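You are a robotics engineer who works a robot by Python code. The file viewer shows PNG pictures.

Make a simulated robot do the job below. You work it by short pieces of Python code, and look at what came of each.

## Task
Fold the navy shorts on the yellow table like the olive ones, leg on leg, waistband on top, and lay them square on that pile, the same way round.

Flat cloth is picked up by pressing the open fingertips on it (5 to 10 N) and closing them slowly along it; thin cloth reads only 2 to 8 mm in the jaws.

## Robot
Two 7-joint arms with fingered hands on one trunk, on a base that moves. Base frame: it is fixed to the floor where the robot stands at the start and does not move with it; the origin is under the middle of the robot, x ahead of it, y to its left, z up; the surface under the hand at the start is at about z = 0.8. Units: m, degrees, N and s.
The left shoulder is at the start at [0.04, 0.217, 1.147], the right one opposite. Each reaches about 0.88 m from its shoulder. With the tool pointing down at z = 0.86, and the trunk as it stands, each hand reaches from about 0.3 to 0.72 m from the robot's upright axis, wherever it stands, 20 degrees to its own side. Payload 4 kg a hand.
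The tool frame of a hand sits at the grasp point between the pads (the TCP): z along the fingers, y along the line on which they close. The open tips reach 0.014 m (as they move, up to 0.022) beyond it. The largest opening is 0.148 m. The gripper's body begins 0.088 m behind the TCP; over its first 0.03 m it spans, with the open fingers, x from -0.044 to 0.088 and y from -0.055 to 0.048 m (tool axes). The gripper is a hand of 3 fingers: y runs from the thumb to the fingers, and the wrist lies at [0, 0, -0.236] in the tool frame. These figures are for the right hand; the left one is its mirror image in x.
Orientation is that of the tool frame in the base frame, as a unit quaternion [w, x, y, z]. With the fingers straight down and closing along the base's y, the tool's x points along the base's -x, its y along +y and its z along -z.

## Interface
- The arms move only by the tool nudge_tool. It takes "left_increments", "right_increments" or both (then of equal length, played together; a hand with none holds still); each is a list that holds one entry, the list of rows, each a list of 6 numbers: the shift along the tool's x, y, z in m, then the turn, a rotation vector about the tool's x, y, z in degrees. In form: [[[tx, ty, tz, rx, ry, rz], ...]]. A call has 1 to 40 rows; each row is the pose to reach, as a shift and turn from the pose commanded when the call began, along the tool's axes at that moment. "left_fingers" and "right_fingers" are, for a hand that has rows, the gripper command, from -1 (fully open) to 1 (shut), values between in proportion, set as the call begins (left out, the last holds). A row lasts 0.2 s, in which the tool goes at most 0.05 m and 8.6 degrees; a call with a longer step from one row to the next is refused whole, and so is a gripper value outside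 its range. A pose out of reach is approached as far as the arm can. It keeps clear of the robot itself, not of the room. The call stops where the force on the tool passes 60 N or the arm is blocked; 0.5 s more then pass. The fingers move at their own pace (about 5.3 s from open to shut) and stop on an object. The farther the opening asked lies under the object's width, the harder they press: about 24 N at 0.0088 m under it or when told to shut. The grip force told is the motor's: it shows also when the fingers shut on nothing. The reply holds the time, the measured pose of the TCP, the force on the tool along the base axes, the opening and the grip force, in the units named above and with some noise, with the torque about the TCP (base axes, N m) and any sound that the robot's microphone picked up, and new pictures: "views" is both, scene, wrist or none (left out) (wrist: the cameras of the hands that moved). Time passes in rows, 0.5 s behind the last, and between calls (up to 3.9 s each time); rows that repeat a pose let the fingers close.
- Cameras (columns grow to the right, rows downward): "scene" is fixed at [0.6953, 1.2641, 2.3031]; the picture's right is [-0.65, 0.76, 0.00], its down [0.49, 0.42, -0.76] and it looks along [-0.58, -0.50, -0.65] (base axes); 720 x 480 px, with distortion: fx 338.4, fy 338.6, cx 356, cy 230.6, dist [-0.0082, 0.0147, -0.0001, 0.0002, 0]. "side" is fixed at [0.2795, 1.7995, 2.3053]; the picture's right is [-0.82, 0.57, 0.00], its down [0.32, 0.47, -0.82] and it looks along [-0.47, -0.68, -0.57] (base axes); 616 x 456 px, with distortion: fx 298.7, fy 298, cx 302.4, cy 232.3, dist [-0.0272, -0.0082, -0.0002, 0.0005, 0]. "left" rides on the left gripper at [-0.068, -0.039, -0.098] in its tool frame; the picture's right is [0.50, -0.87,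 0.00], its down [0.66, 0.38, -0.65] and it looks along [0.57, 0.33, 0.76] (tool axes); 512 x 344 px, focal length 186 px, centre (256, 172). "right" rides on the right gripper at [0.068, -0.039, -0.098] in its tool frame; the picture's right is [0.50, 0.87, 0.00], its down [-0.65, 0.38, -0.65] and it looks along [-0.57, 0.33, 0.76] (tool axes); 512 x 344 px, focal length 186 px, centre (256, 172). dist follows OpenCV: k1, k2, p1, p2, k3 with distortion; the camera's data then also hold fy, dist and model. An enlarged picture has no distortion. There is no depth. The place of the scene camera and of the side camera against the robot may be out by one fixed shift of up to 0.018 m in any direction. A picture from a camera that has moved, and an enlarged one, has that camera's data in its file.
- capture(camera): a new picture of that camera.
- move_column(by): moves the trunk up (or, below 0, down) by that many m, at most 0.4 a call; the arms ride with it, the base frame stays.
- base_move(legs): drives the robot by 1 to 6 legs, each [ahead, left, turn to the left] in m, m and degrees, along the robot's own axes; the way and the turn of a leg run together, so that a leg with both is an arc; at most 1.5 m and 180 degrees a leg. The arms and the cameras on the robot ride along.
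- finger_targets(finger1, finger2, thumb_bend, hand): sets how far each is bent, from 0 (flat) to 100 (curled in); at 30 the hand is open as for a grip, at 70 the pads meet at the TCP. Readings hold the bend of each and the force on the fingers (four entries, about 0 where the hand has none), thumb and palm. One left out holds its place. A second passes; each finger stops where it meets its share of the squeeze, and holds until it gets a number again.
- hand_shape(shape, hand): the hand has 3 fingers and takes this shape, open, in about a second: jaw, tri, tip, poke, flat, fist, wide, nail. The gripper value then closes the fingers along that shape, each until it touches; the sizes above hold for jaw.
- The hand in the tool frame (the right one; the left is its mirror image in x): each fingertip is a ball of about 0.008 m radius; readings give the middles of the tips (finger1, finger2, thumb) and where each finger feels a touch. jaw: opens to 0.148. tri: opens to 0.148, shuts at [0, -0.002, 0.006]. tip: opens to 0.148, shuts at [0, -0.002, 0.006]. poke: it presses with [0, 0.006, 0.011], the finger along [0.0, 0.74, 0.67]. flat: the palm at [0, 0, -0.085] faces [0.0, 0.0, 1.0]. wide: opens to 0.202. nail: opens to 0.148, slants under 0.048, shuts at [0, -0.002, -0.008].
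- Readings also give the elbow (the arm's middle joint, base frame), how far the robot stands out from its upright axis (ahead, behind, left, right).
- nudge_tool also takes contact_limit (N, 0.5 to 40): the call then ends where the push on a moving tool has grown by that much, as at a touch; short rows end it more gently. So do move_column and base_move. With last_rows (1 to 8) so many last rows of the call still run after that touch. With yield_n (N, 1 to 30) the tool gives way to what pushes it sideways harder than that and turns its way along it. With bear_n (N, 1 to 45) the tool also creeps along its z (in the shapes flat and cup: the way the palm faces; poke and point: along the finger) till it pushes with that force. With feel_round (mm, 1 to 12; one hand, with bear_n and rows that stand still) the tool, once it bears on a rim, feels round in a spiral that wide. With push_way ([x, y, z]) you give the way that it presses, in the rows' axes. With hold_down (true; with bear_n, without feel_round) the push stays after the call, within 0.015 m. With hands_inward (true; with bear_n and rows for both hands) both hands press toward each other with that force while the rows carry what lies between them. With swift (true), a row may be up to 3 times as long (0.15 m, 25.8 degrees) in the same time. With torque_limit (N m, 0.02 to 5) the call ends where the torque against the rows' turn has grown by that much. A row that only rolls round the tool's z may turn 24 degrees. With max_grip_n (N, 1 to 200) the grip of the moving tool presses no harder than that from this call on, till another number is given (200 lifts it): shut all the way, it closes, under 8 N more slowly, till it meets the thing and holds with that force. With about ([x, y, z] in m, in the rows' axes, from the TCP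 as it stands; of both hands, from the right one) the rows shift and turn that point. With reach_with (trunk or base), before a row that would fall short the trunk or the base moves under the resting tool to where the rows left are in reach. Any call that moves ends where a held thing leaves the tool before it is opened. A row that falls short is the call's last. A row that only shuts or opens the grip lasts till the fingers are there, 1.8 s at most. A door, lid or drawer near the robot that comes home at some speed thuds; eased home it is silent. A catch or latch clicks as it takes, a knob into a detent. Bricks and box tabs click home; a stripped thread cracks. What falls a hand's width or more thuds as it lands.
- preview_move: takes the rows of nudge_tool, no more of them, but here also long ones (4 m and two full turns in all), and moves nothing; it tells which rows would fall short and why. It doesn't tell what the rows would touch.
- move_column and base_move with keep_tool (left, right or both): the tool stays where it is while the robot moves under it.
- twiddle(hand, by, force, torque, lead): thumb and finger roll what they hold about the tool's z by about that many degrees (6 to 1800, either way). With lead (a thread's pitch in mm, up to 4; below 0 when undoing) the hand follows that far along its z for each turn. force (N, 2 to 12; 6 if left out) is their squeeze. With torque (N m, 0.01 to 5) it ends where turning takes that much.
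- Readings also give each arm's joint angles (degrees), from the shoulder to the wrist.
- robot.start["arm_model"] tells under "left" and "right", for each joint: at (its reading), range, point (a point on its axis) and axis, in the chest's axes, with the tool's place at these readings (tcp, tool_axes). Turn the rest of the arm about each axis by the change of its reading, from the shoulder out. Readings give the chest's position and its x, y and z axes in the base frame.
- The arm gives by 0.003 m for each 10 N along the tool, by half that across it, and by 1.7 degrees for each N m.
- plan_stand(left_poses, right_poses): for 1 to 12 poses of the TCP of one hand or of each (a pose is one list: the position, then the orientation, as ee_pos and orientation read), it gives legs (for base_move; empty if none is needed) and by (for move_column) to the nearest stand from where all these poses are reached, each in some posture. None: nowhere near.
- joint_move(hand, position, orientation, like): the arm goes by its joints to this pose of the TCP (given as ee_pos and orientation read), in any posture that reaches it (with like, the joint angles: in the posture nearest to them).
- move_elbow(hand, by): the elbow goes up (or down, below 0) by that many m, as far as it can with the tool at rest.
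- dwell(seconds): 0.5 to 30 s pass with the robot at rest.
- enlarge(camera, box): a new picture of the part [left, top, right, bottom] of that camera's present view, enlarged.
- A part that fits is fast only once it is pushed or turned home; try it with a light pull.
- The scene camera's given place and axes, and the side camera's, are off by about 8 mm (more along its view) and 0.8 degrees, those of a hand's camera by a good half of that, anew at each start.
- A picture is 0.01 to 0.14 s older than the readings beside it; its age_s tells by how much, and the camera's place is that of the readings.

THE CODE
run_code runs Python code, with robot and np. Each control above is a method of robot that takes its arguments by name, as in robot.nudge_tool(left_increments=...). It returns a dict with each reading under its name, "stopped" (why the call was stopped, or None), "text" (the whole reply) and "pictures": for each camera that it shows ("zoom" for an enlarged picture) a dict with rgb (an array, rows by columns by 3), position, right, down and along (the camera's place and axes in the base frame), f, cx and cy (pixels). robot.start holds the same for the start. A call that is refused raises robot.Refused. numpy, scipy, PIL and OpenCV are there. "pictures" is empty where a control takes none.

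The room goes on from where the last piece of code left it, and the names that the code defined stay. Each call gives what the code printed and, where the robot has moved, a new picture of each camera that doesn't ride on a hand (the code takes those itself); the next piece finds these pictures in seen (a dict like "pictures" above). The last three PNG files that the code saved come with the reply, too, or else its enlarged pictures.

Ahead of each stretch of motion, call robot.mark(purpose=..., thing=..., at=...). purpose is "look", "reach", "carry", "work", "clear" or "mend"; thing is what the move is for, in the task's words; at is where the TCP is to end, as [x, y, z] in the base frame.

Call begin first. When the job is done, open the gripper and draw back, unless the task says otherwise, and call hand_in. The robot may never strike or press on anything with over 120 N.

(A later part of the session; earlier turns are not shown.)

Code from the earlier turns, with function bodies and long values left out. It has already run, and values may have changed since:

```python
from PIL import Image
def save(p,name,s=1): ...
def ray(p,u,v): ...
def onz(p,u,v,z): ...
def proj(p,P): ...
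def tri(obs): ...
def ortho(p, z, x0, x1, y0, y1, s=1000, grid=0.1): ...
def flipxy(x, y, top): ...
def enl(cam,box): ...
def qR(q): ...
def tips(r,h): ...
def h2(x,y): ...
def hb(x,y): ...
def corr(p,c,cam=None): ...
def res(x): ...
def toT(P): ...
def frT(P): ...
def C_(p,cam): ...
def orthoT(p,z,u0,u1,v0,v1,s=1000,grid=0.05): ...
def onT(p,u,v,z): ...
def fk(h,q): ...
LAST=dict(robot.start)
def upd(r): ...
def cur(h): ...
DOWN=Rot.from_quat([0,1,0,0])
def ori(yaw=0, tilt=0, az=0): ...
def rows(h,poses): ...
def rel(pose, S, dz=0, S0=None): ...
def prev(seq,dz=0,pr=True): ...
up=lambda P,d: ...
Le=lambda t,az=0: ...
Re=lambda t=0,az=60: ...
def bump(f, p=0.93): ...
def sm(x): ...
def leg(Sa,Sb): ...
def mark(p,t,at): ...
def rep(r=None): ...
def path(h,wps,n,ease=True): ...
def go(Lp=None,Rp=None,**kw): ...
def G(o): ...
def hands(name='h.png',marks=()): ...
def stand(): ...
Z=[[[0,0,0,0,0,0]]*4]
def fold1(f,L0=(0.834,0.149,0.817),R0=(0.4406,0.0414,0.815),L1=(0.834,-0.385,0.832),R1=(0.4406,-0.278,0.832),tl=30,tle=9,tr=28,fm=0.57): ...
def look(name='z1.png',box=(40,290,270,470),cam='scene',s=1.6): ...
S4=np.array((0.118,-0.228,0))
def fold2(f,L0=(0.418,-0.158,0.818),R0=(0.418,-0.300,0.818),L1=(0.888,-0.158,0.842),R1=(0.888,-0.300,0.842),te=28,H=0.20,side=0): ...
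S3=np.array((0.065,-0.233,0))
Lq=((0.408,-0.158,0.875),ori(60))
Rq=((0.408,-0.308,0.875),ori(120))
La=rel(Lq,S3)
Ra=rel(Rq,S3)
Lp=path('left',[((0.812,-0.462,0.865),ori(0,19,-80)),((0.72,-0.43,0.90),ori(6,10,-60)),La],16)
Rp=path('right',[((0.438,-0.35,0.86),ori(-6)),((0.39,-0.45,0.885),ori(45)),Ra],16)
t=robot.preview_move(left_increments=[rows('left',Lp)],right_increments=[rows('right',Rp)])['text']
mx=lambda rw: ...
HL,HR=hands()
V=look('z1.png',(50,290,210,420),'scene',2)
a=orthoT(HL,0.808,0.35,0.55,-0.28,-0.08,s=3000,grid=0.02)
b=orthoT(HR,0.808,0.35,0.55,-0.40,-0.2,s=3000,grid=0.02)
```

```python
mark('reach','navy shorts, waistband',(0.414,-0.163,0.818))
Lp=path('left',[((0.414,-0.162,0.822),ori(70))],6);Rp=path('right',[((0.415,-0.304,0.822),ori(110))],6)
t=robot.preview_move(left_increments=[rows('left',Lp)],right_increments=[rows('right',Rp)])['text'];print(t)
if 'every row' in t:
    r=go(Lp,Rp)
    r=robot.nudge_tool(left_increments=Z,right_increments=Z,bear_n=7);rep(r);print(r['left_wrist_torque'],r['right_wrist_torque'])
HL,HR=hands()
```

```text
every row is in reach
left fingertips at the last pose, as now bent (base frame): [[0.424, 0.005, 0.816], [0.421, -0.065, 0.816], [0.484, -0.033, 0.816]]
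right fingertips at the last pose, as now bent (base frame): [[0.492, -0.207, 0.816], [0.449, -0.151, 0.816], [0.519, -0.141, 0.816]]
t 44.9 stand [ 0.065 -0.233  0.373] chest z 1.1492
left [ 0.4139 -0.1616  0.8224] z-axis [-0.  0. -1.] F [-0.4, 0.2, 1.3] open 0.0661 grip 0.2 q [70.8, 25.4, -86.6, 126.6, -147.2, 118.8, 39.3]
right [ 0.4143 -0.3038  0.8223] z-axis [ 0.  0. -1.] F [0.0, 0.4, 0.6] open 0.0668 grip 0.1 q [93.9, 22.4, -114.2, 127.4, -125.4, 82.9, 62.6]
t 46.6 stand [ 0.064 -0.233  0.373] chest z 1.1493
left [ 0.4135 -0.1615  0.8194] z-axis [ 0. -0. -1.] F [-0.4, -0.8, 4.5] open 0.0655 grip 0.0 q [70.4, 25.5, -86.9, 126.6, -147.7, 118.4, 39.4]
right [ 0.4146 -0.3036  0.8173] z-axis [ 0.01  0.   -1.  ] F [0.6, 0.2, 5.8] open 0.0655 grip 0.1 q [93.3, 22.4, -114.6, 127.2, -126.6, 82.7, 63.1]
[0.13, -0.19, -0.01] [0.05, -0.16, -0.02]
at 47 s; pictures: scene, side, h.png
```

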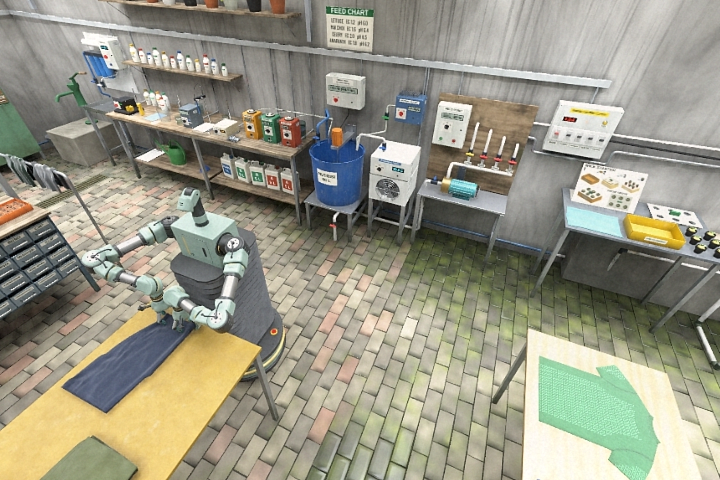

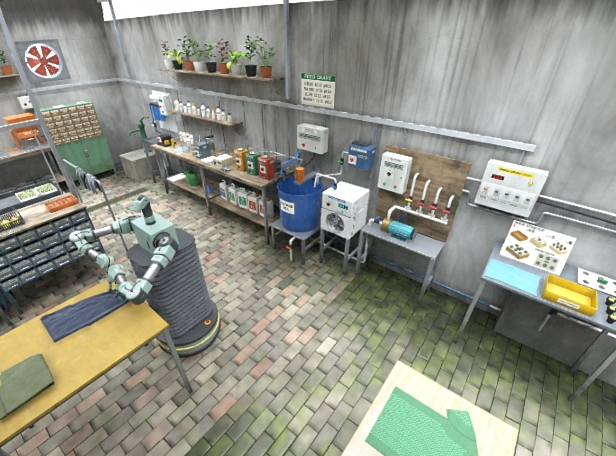

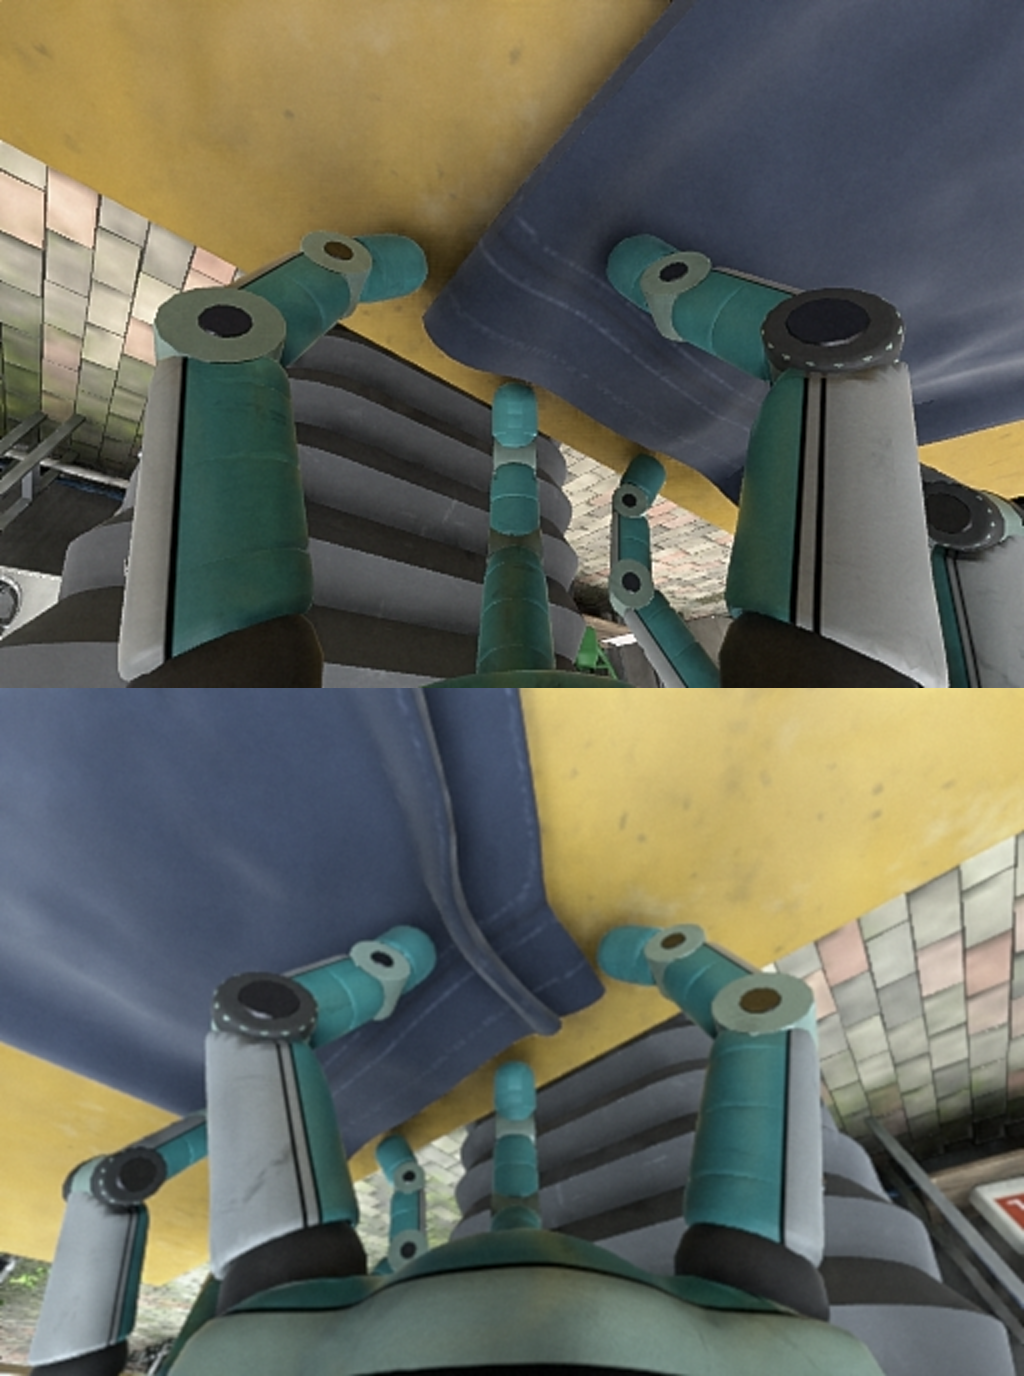

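```python
mark('work','navy shorts, waistband',(0.44,-0.163,0.817))
pl,rl=cur('left');pr,rr=cur('right')
def tiltR(t,az): return ori(0,t,az)*DOWN.inv()
Lp=[];Rp=[]
for i in range(15):
    s=min(1,(i+1)/11);k=min(1,(i+1)/2)
    Lp.append((pl+[0.025*s,-0.002*s,-0.0032*k],tiltR(3.5*k,-20)*rl))
    Rp.append((pr+[0.025*s,0.002*s,-0.0018*k],tiltR(2.0*k,20)*rr))
r=go(Lp,Rp,left_fingers=1,right_fingers=1,bear_n=8)
for h in('left','right'):print(r[h+'_fingertips'],r[h+'_bend'])
HL,HR=hands()
```

```text
t 50.3 stand [ 0.064 -0.233  0.373] chest z 1.1492
left [ 0.4389 -0.1651  0.8167] z-axis [ 0.06 -0.03 -1.  ] F [1.1, -3.1, 5.1] open 0.0178 grip 24.3 q [70.6, 26.0, -86.9, 124.2, -149.5, 115.4, 37.9]
right [ 0.4403 -0.3003  0.8162] z-axis [ 0.03  0.02 -1.  ] F [-0.2, 2.3, 6.7] open 0.0168 grip 23.9 q [93.4, 22.7, -114.4, 123.4, -126.2, 81.3, 59.7]
[[-0.0073, -0.0006, 0.0056], [0.0078, -0.0009, 0.0059], [0.0003, -0.0224, 0.0026]] [71.0, 70.0, 60.0]
[[0.0062, -0.0006, 0.0052], [-0.0095, -0.0007, 0.0075], [0.0001, -0.0213, 0.0017]] [71.0, 70.0, 60.0]
at 50 s; pictures: scene, side, h.png
```

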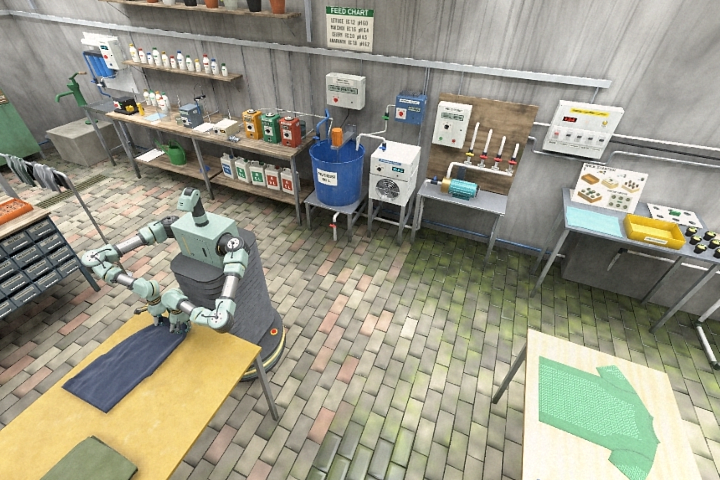

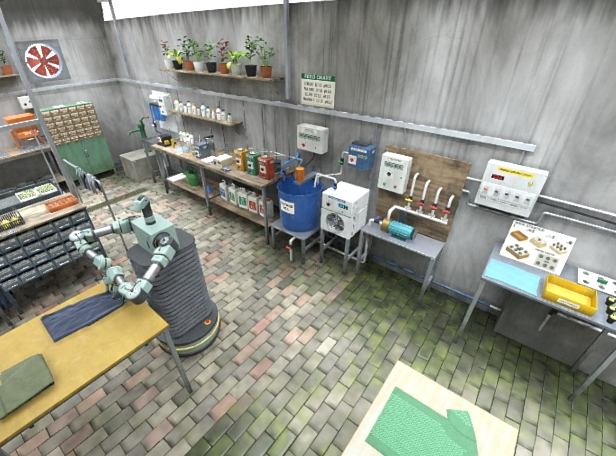

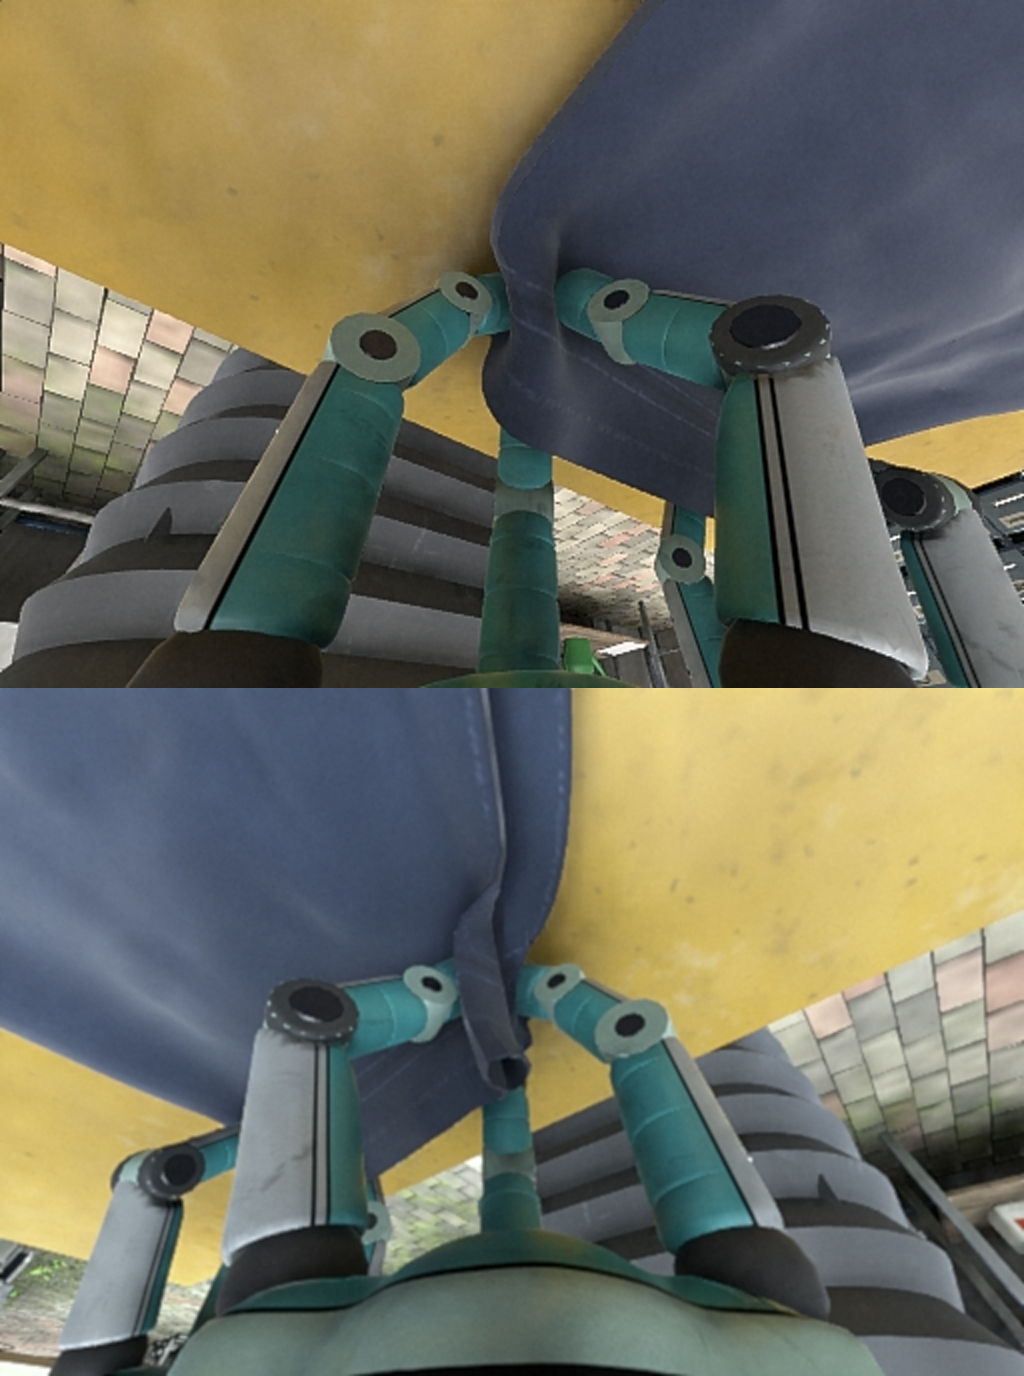

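```python
def fold2(f,L0=(0.439,-0.166,0.817),R0=(0.440,-0.2995,0.8165),L1=(0.873,-0.166,0.842),R1=(0.873,-0.2995,0.842),te=25,H=0.195,side=15):
    pl=np.array(L0)*(1-f)+np.array(L1)*f;pr=np.array(R0)*(1-f)+np.array(R1)*f
    b=bump(f);b=b+0.12*np.sin(np.pi*sm((f-0.5)/0.5))*(f>0.5)
    pl[2]+=H*b;pr[2]+=H*b
    t=3+(te-3)*sm((f-0.56)/0.44)
    return (pl,ori(70+20*sm(f),t,-side)),(pr,ori(110-20*sm(f),t,side))
S3=stand();S4=np.array((0.117,S3[1],S3[2]))
seq=[(S3,*fold2(f)) for f in np.linspace(0.05,0.44,6)]+[(S4,*fold2(f)) for f in np.linspace(0.56,1,7)]
t=prev(seq)
mark('work','navy shorts, waistband on top',fold2(1)[0][0])
fs=[0.015,0.04,0.075,0.115,0.16,0.2,0.23,0.245]
if 'every row' in t: r=go([fold2(f)[0] for f in fs],[fold2(f)[1] for f in fs])
HL,HR=hands()
V=look('z1.png',(50,290,210,420),'scene',2);V2=look('z2.png',(35,265,155,354),'side',2)
```

```text
every row is in reach
t 52.4 stand [ 0.066 -0.233  0.373] chest z 1.1492
left [ 0.5446 -0.1655  0.9233] z-axis [ 0.05 -0.01 -1.  ] F [1.0, -3.2, -0.8] open 0.0164 grip 24.0 q [85.6, 23.1, -81.8, 104.0, -135.5, 118.6, 22.5]
right [ 0.545  -0.3     0.9229] z-axis [ 0.05  0.01 -1.  ] F [-0.8, 2.4, -1.1] open 0.0164 grip 24.2 q [104.7, 22.8, -108.3, 104.6, -108.0, 87.4, 36.9]
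at 52 s; pictures: scene, side, h.png, z1.png, z2.png
```

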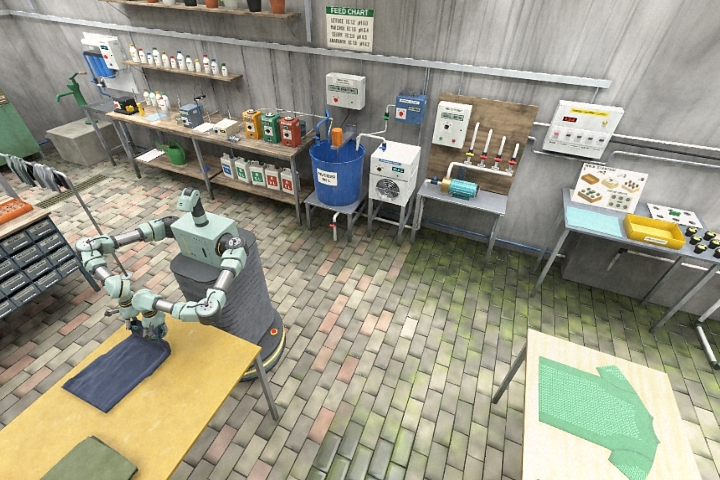

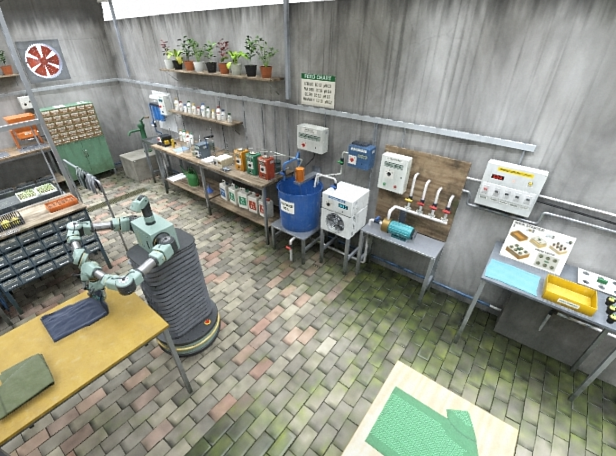

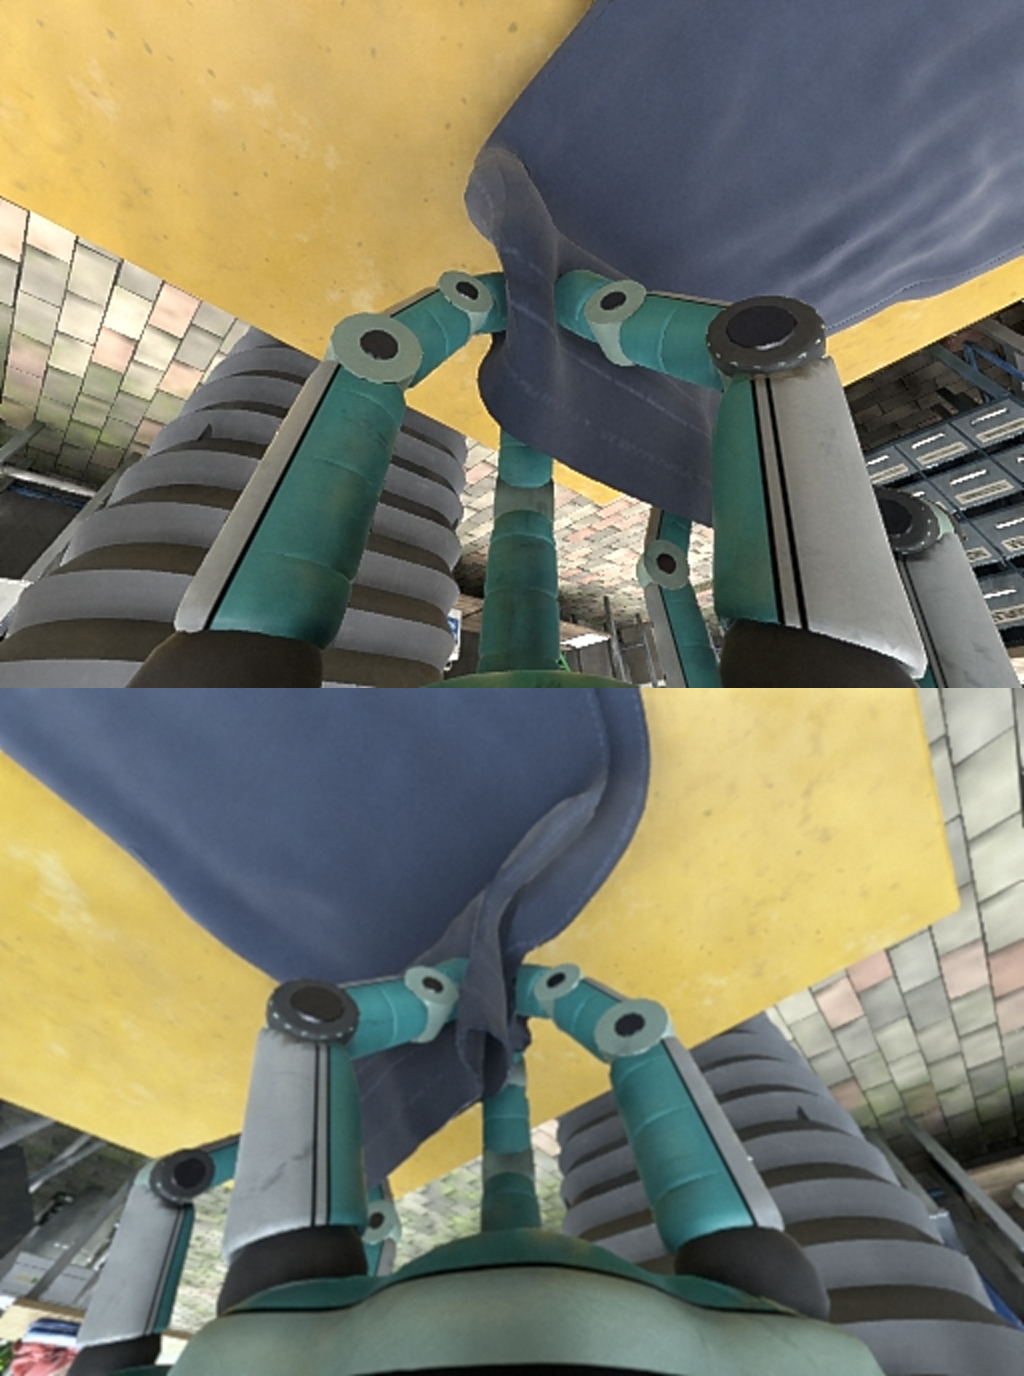

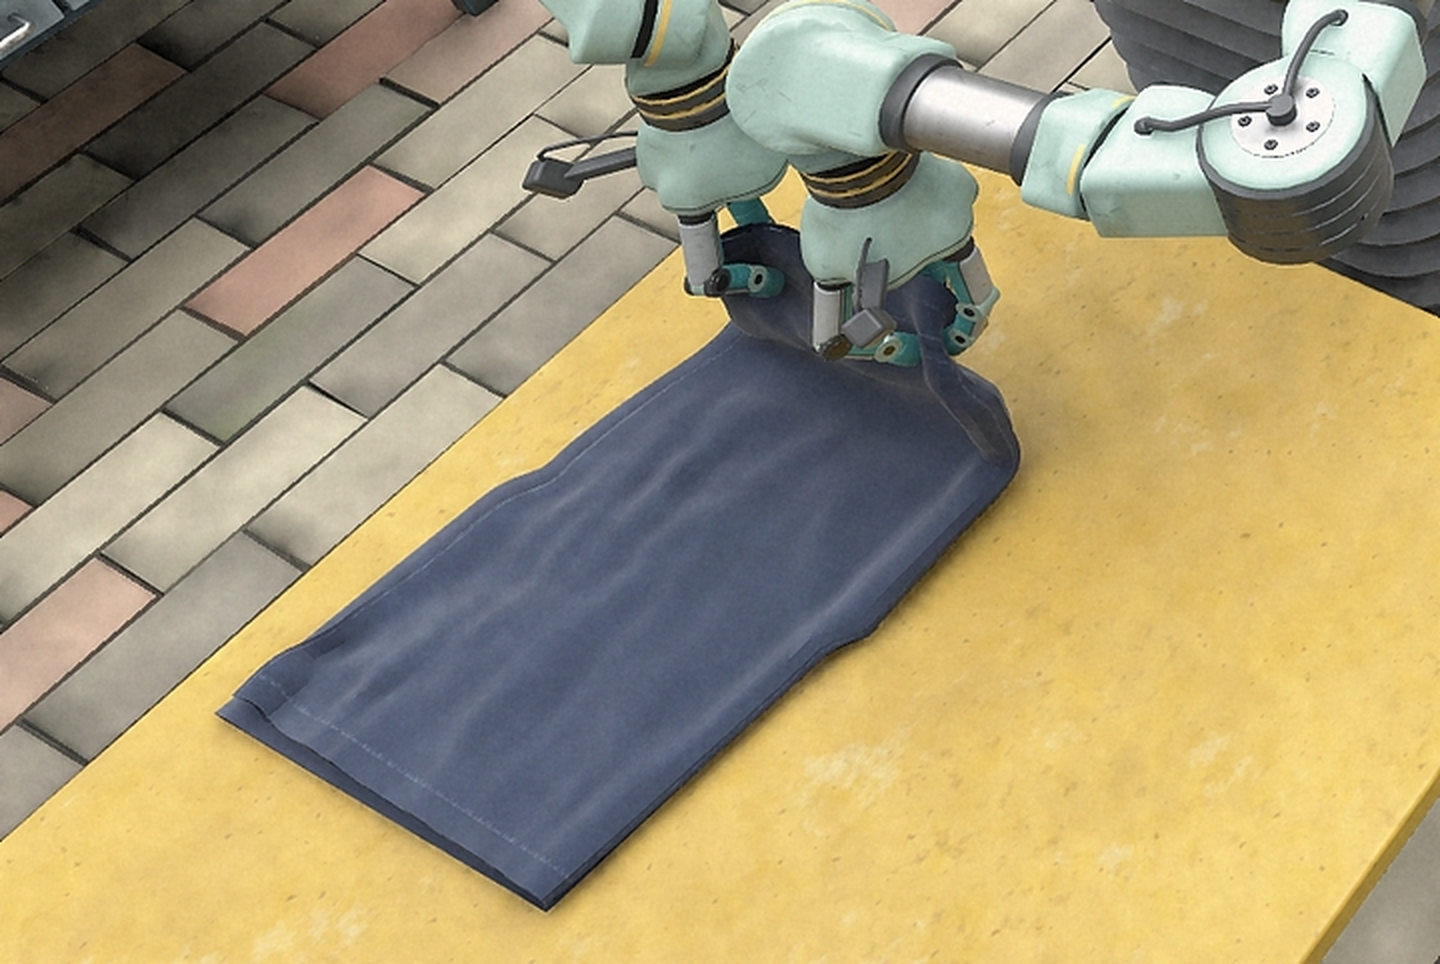

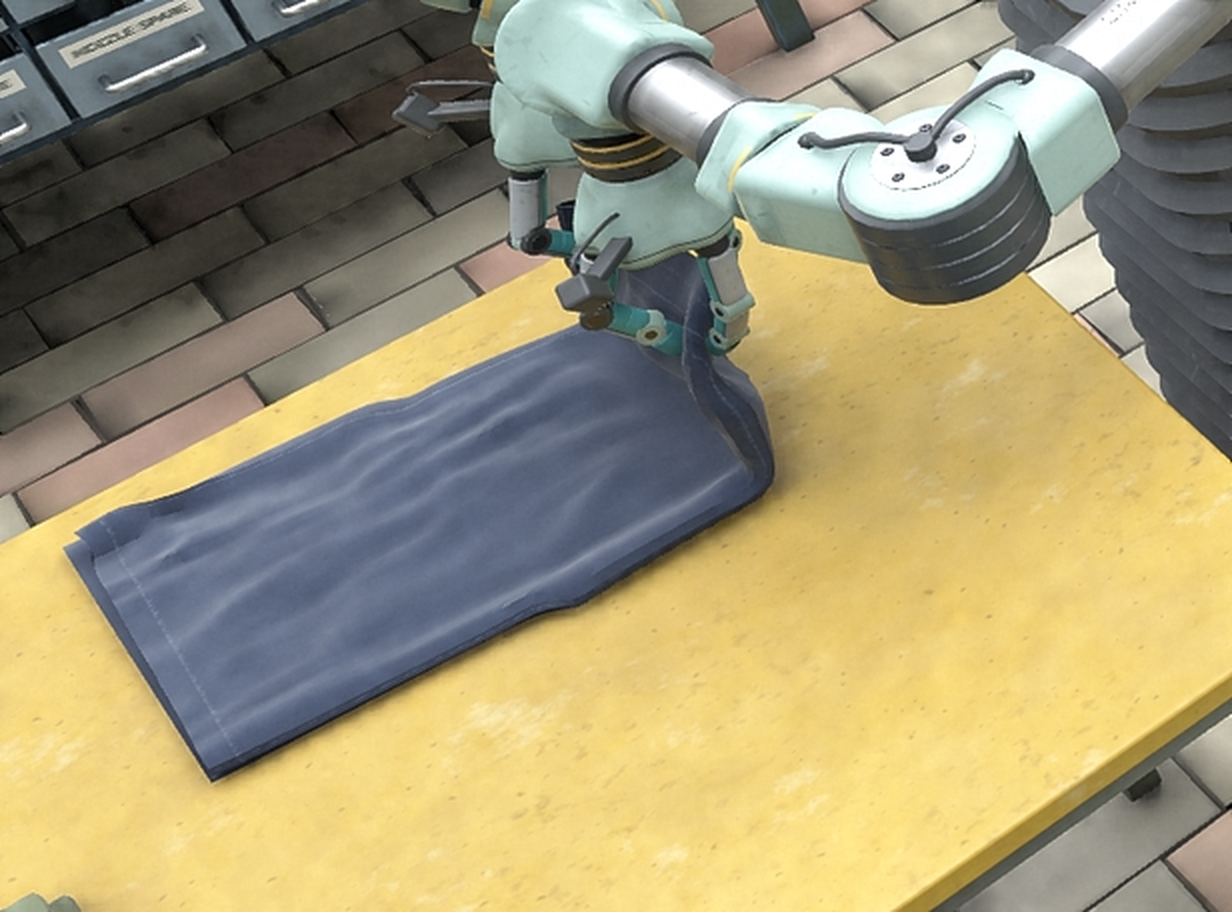

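```python
def f2(f):
    (pl,rl),(pr,rr)=fold2(f)
    k=sm((f-0.245)/0.6)
    return (pl+[0,-0.003*k,0],rl),(pr+[0,0.005*k,0],rr)
seq=[(S3,*f2(f)) for f in np.linspace(0.26,0.44,4)]+[(S4,*f2(f)) for f in np.linspace(0.56,1,7)]
t=prev(seq)
if 'every row' in t:
    fs=[0.26,0.295,0.34,0.385,0.42,0.44]
    r=go([f2(f)[0] for f in fs],[f2(f)[1] for f in fs])
    r=robot.base_move(legs=[[0.05,0,0]]);rep(r)
    V=look('z1.png',(50,290,210,420),'scene',2)
    fs=[0.58,0.62,0.67,0.725,0.78,0.83,0.875,0.915,0.95,0.98,1.0]
    Lp=[f2(f)[0] for f in fs];Rp=[f2(f)[1] for f in fs]
    t=robot.preview_move(left_increments=[rows('left',Lp)],right_increments=[rows('right',Rp)])['text'];print(t)
    if 'every row' in t and not r['stopped']: r=go(Lp,Rp)
HL,HR=hands()
V=look('z2.png',(40,310,200,440),'scene',2)
```

```text
every row is in reach
t 54.2 stand [ 0.066 -0.233  0.373] chest z 1.1492
left [ 0.63   -0.1663  1.001 ] z-axis [ 0.05 -0.01 -1.  ] F [0.7, -3.1, -0.6] open 0.0161 grip 24.3 q [96.0, 17.1, -82.9, 79.4, -129.7, 120.5, 9.2]
right [ 0.6301 -0.2984  1.0007] z-axis [ 0.05  0.01 -1.  ] F [-1.2, 2.6, -1.1] open 0.0164 grip 24.0 q [110.4, 16.9, -108.0, 80.2, -100.1, 95.9, 18.7]
t 56.3 stand [ 0.116 -0.233  0.409] chest z 1.1492
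left [ 0.6794 -0.1657  1.0019] z-axis [ 0.06 -0.01 -1.  ] F [1.2, -3.3, -0.4] open 0.0161 grip 24.0 q [96.0, 17.1, -82.9, 79.4, -129.8, 120.5, 9.3]
right [ 0.6796 -0.2978  1.0018] z-axis [ 0.05  0.01 -1.  ] F [-0.8, 2.6, -0.4] open 0.0164 grip 23.8 q [110.5, 16.9, -108.0, 80.3, -100.2, 95.9, 18.7]
every row is in reach
left fingertips at the last pose, as now bent (base frame): [[0.885, 0.107, 0.835], [0.89, 0.092, 0.836], [0.903, 0.105, 0.847]]
right fingertips at the last pose, as now bent (base frame): [[0.927, -0.025, 0.836], [0.921, -0.011, 0.837], [0.94, -0.015, 0.848]]
t 60.5 stand [ 0.117 -0.233  0.409] chest z 1.1492
left [ 0.8769 -0.1699  0.8402] z-axis [ 0.4  -0.1  -0.91] F [0.3, -0.5, -0.7] open 0.0161 grip 24.2 q [78.5, -2.2, -72.7, 24.1, -135.9, 72.9, 5.8]
right [ 0.8763 -0.2941  0.841 ] z-axis [ 0.41  0.11 -0.91] F [-1.3, 0.5, -1.4] open 0.0164 grip 24.0 q [84.5, 1.6, -102.4, 30.3, -106.5, 63.8, 14.8]
at 60 s; pictures: scene, side, z1.png, h.png, z2.png
```

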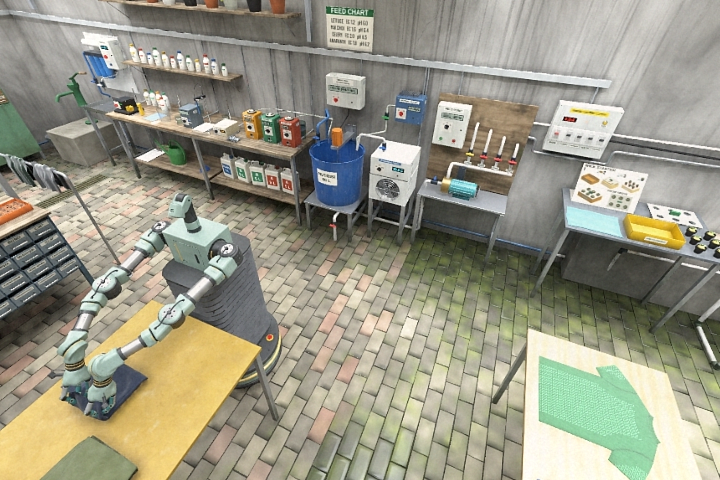

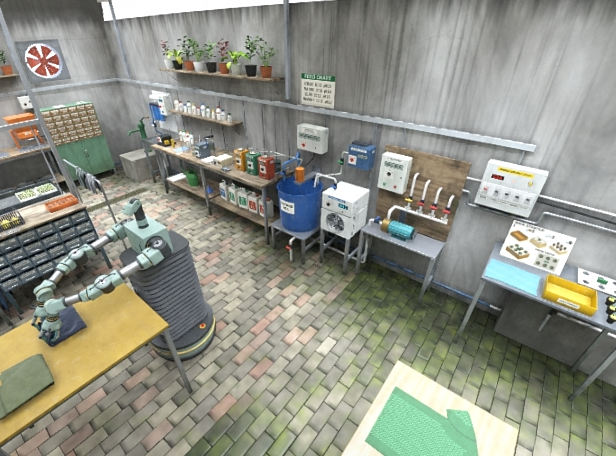

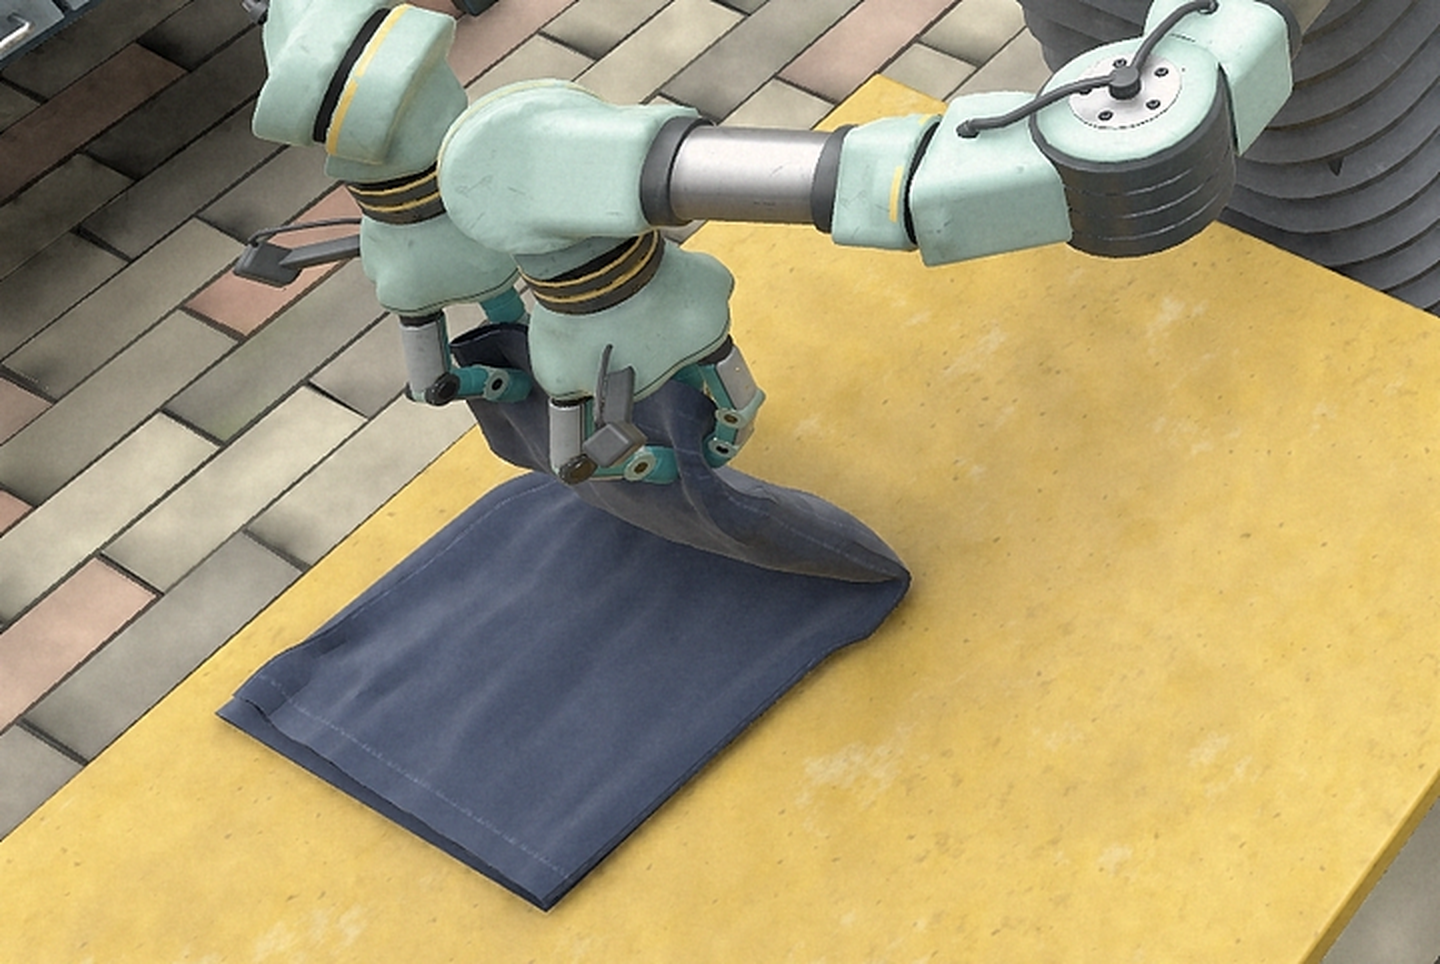

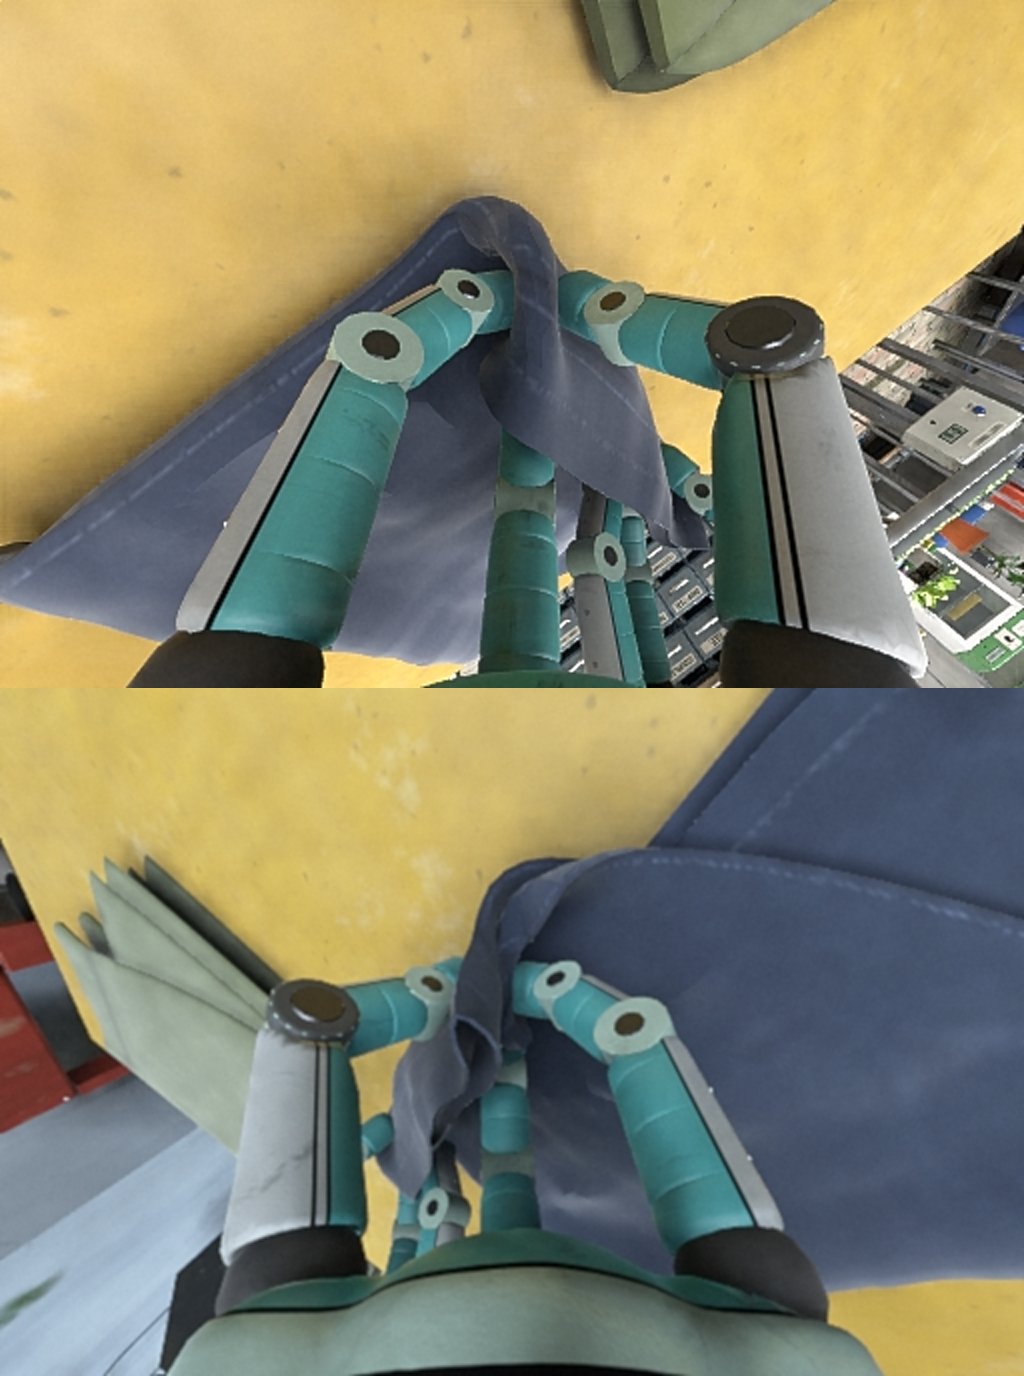

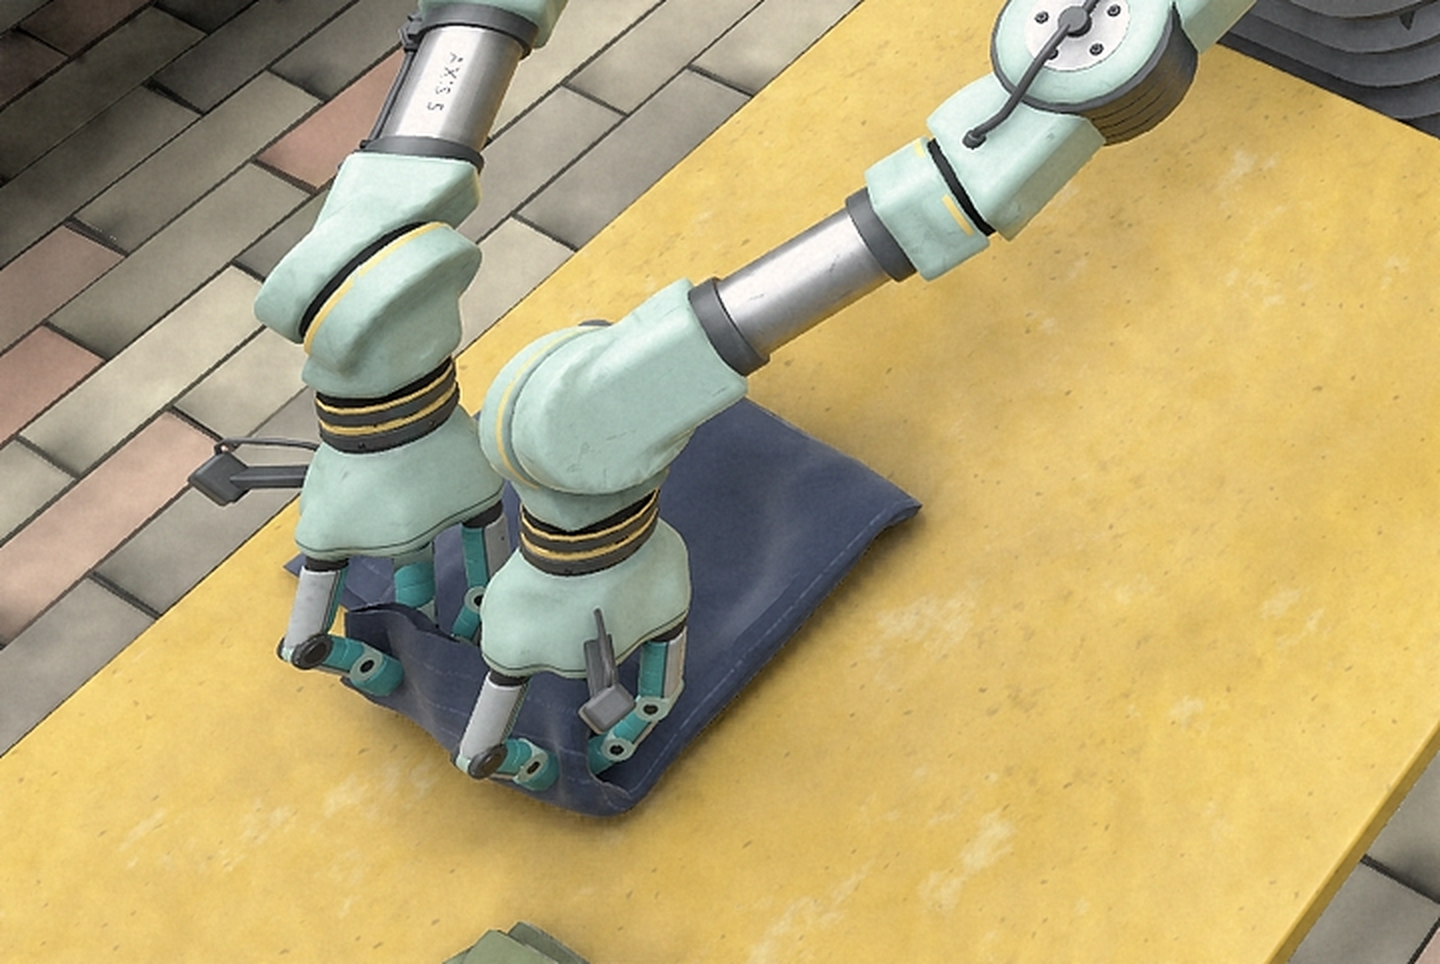

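```python
V2=look('z2.png',(25,290,115,357),'side',2)
a=orthoT(V,0.818,0.6,1.0,-0.5,-0.05,s=1500);b=orthoT(V2,0.818,0.6,1.0,-0.5,-0.05,s=1500);c=orthoT(HR,0.818,0.6,1.0,-0.5,-0.05,s=1500);d=orthoT(HL,0.818,0.6,1.0,-0.5,-0.05,s=1500)
Image.fromarray(np.vstack([np.hstack([a,b]),np.hstack([d,c])])).save('o.png')
```

```text
at 60 s; pictures: z2.png, o.png
```

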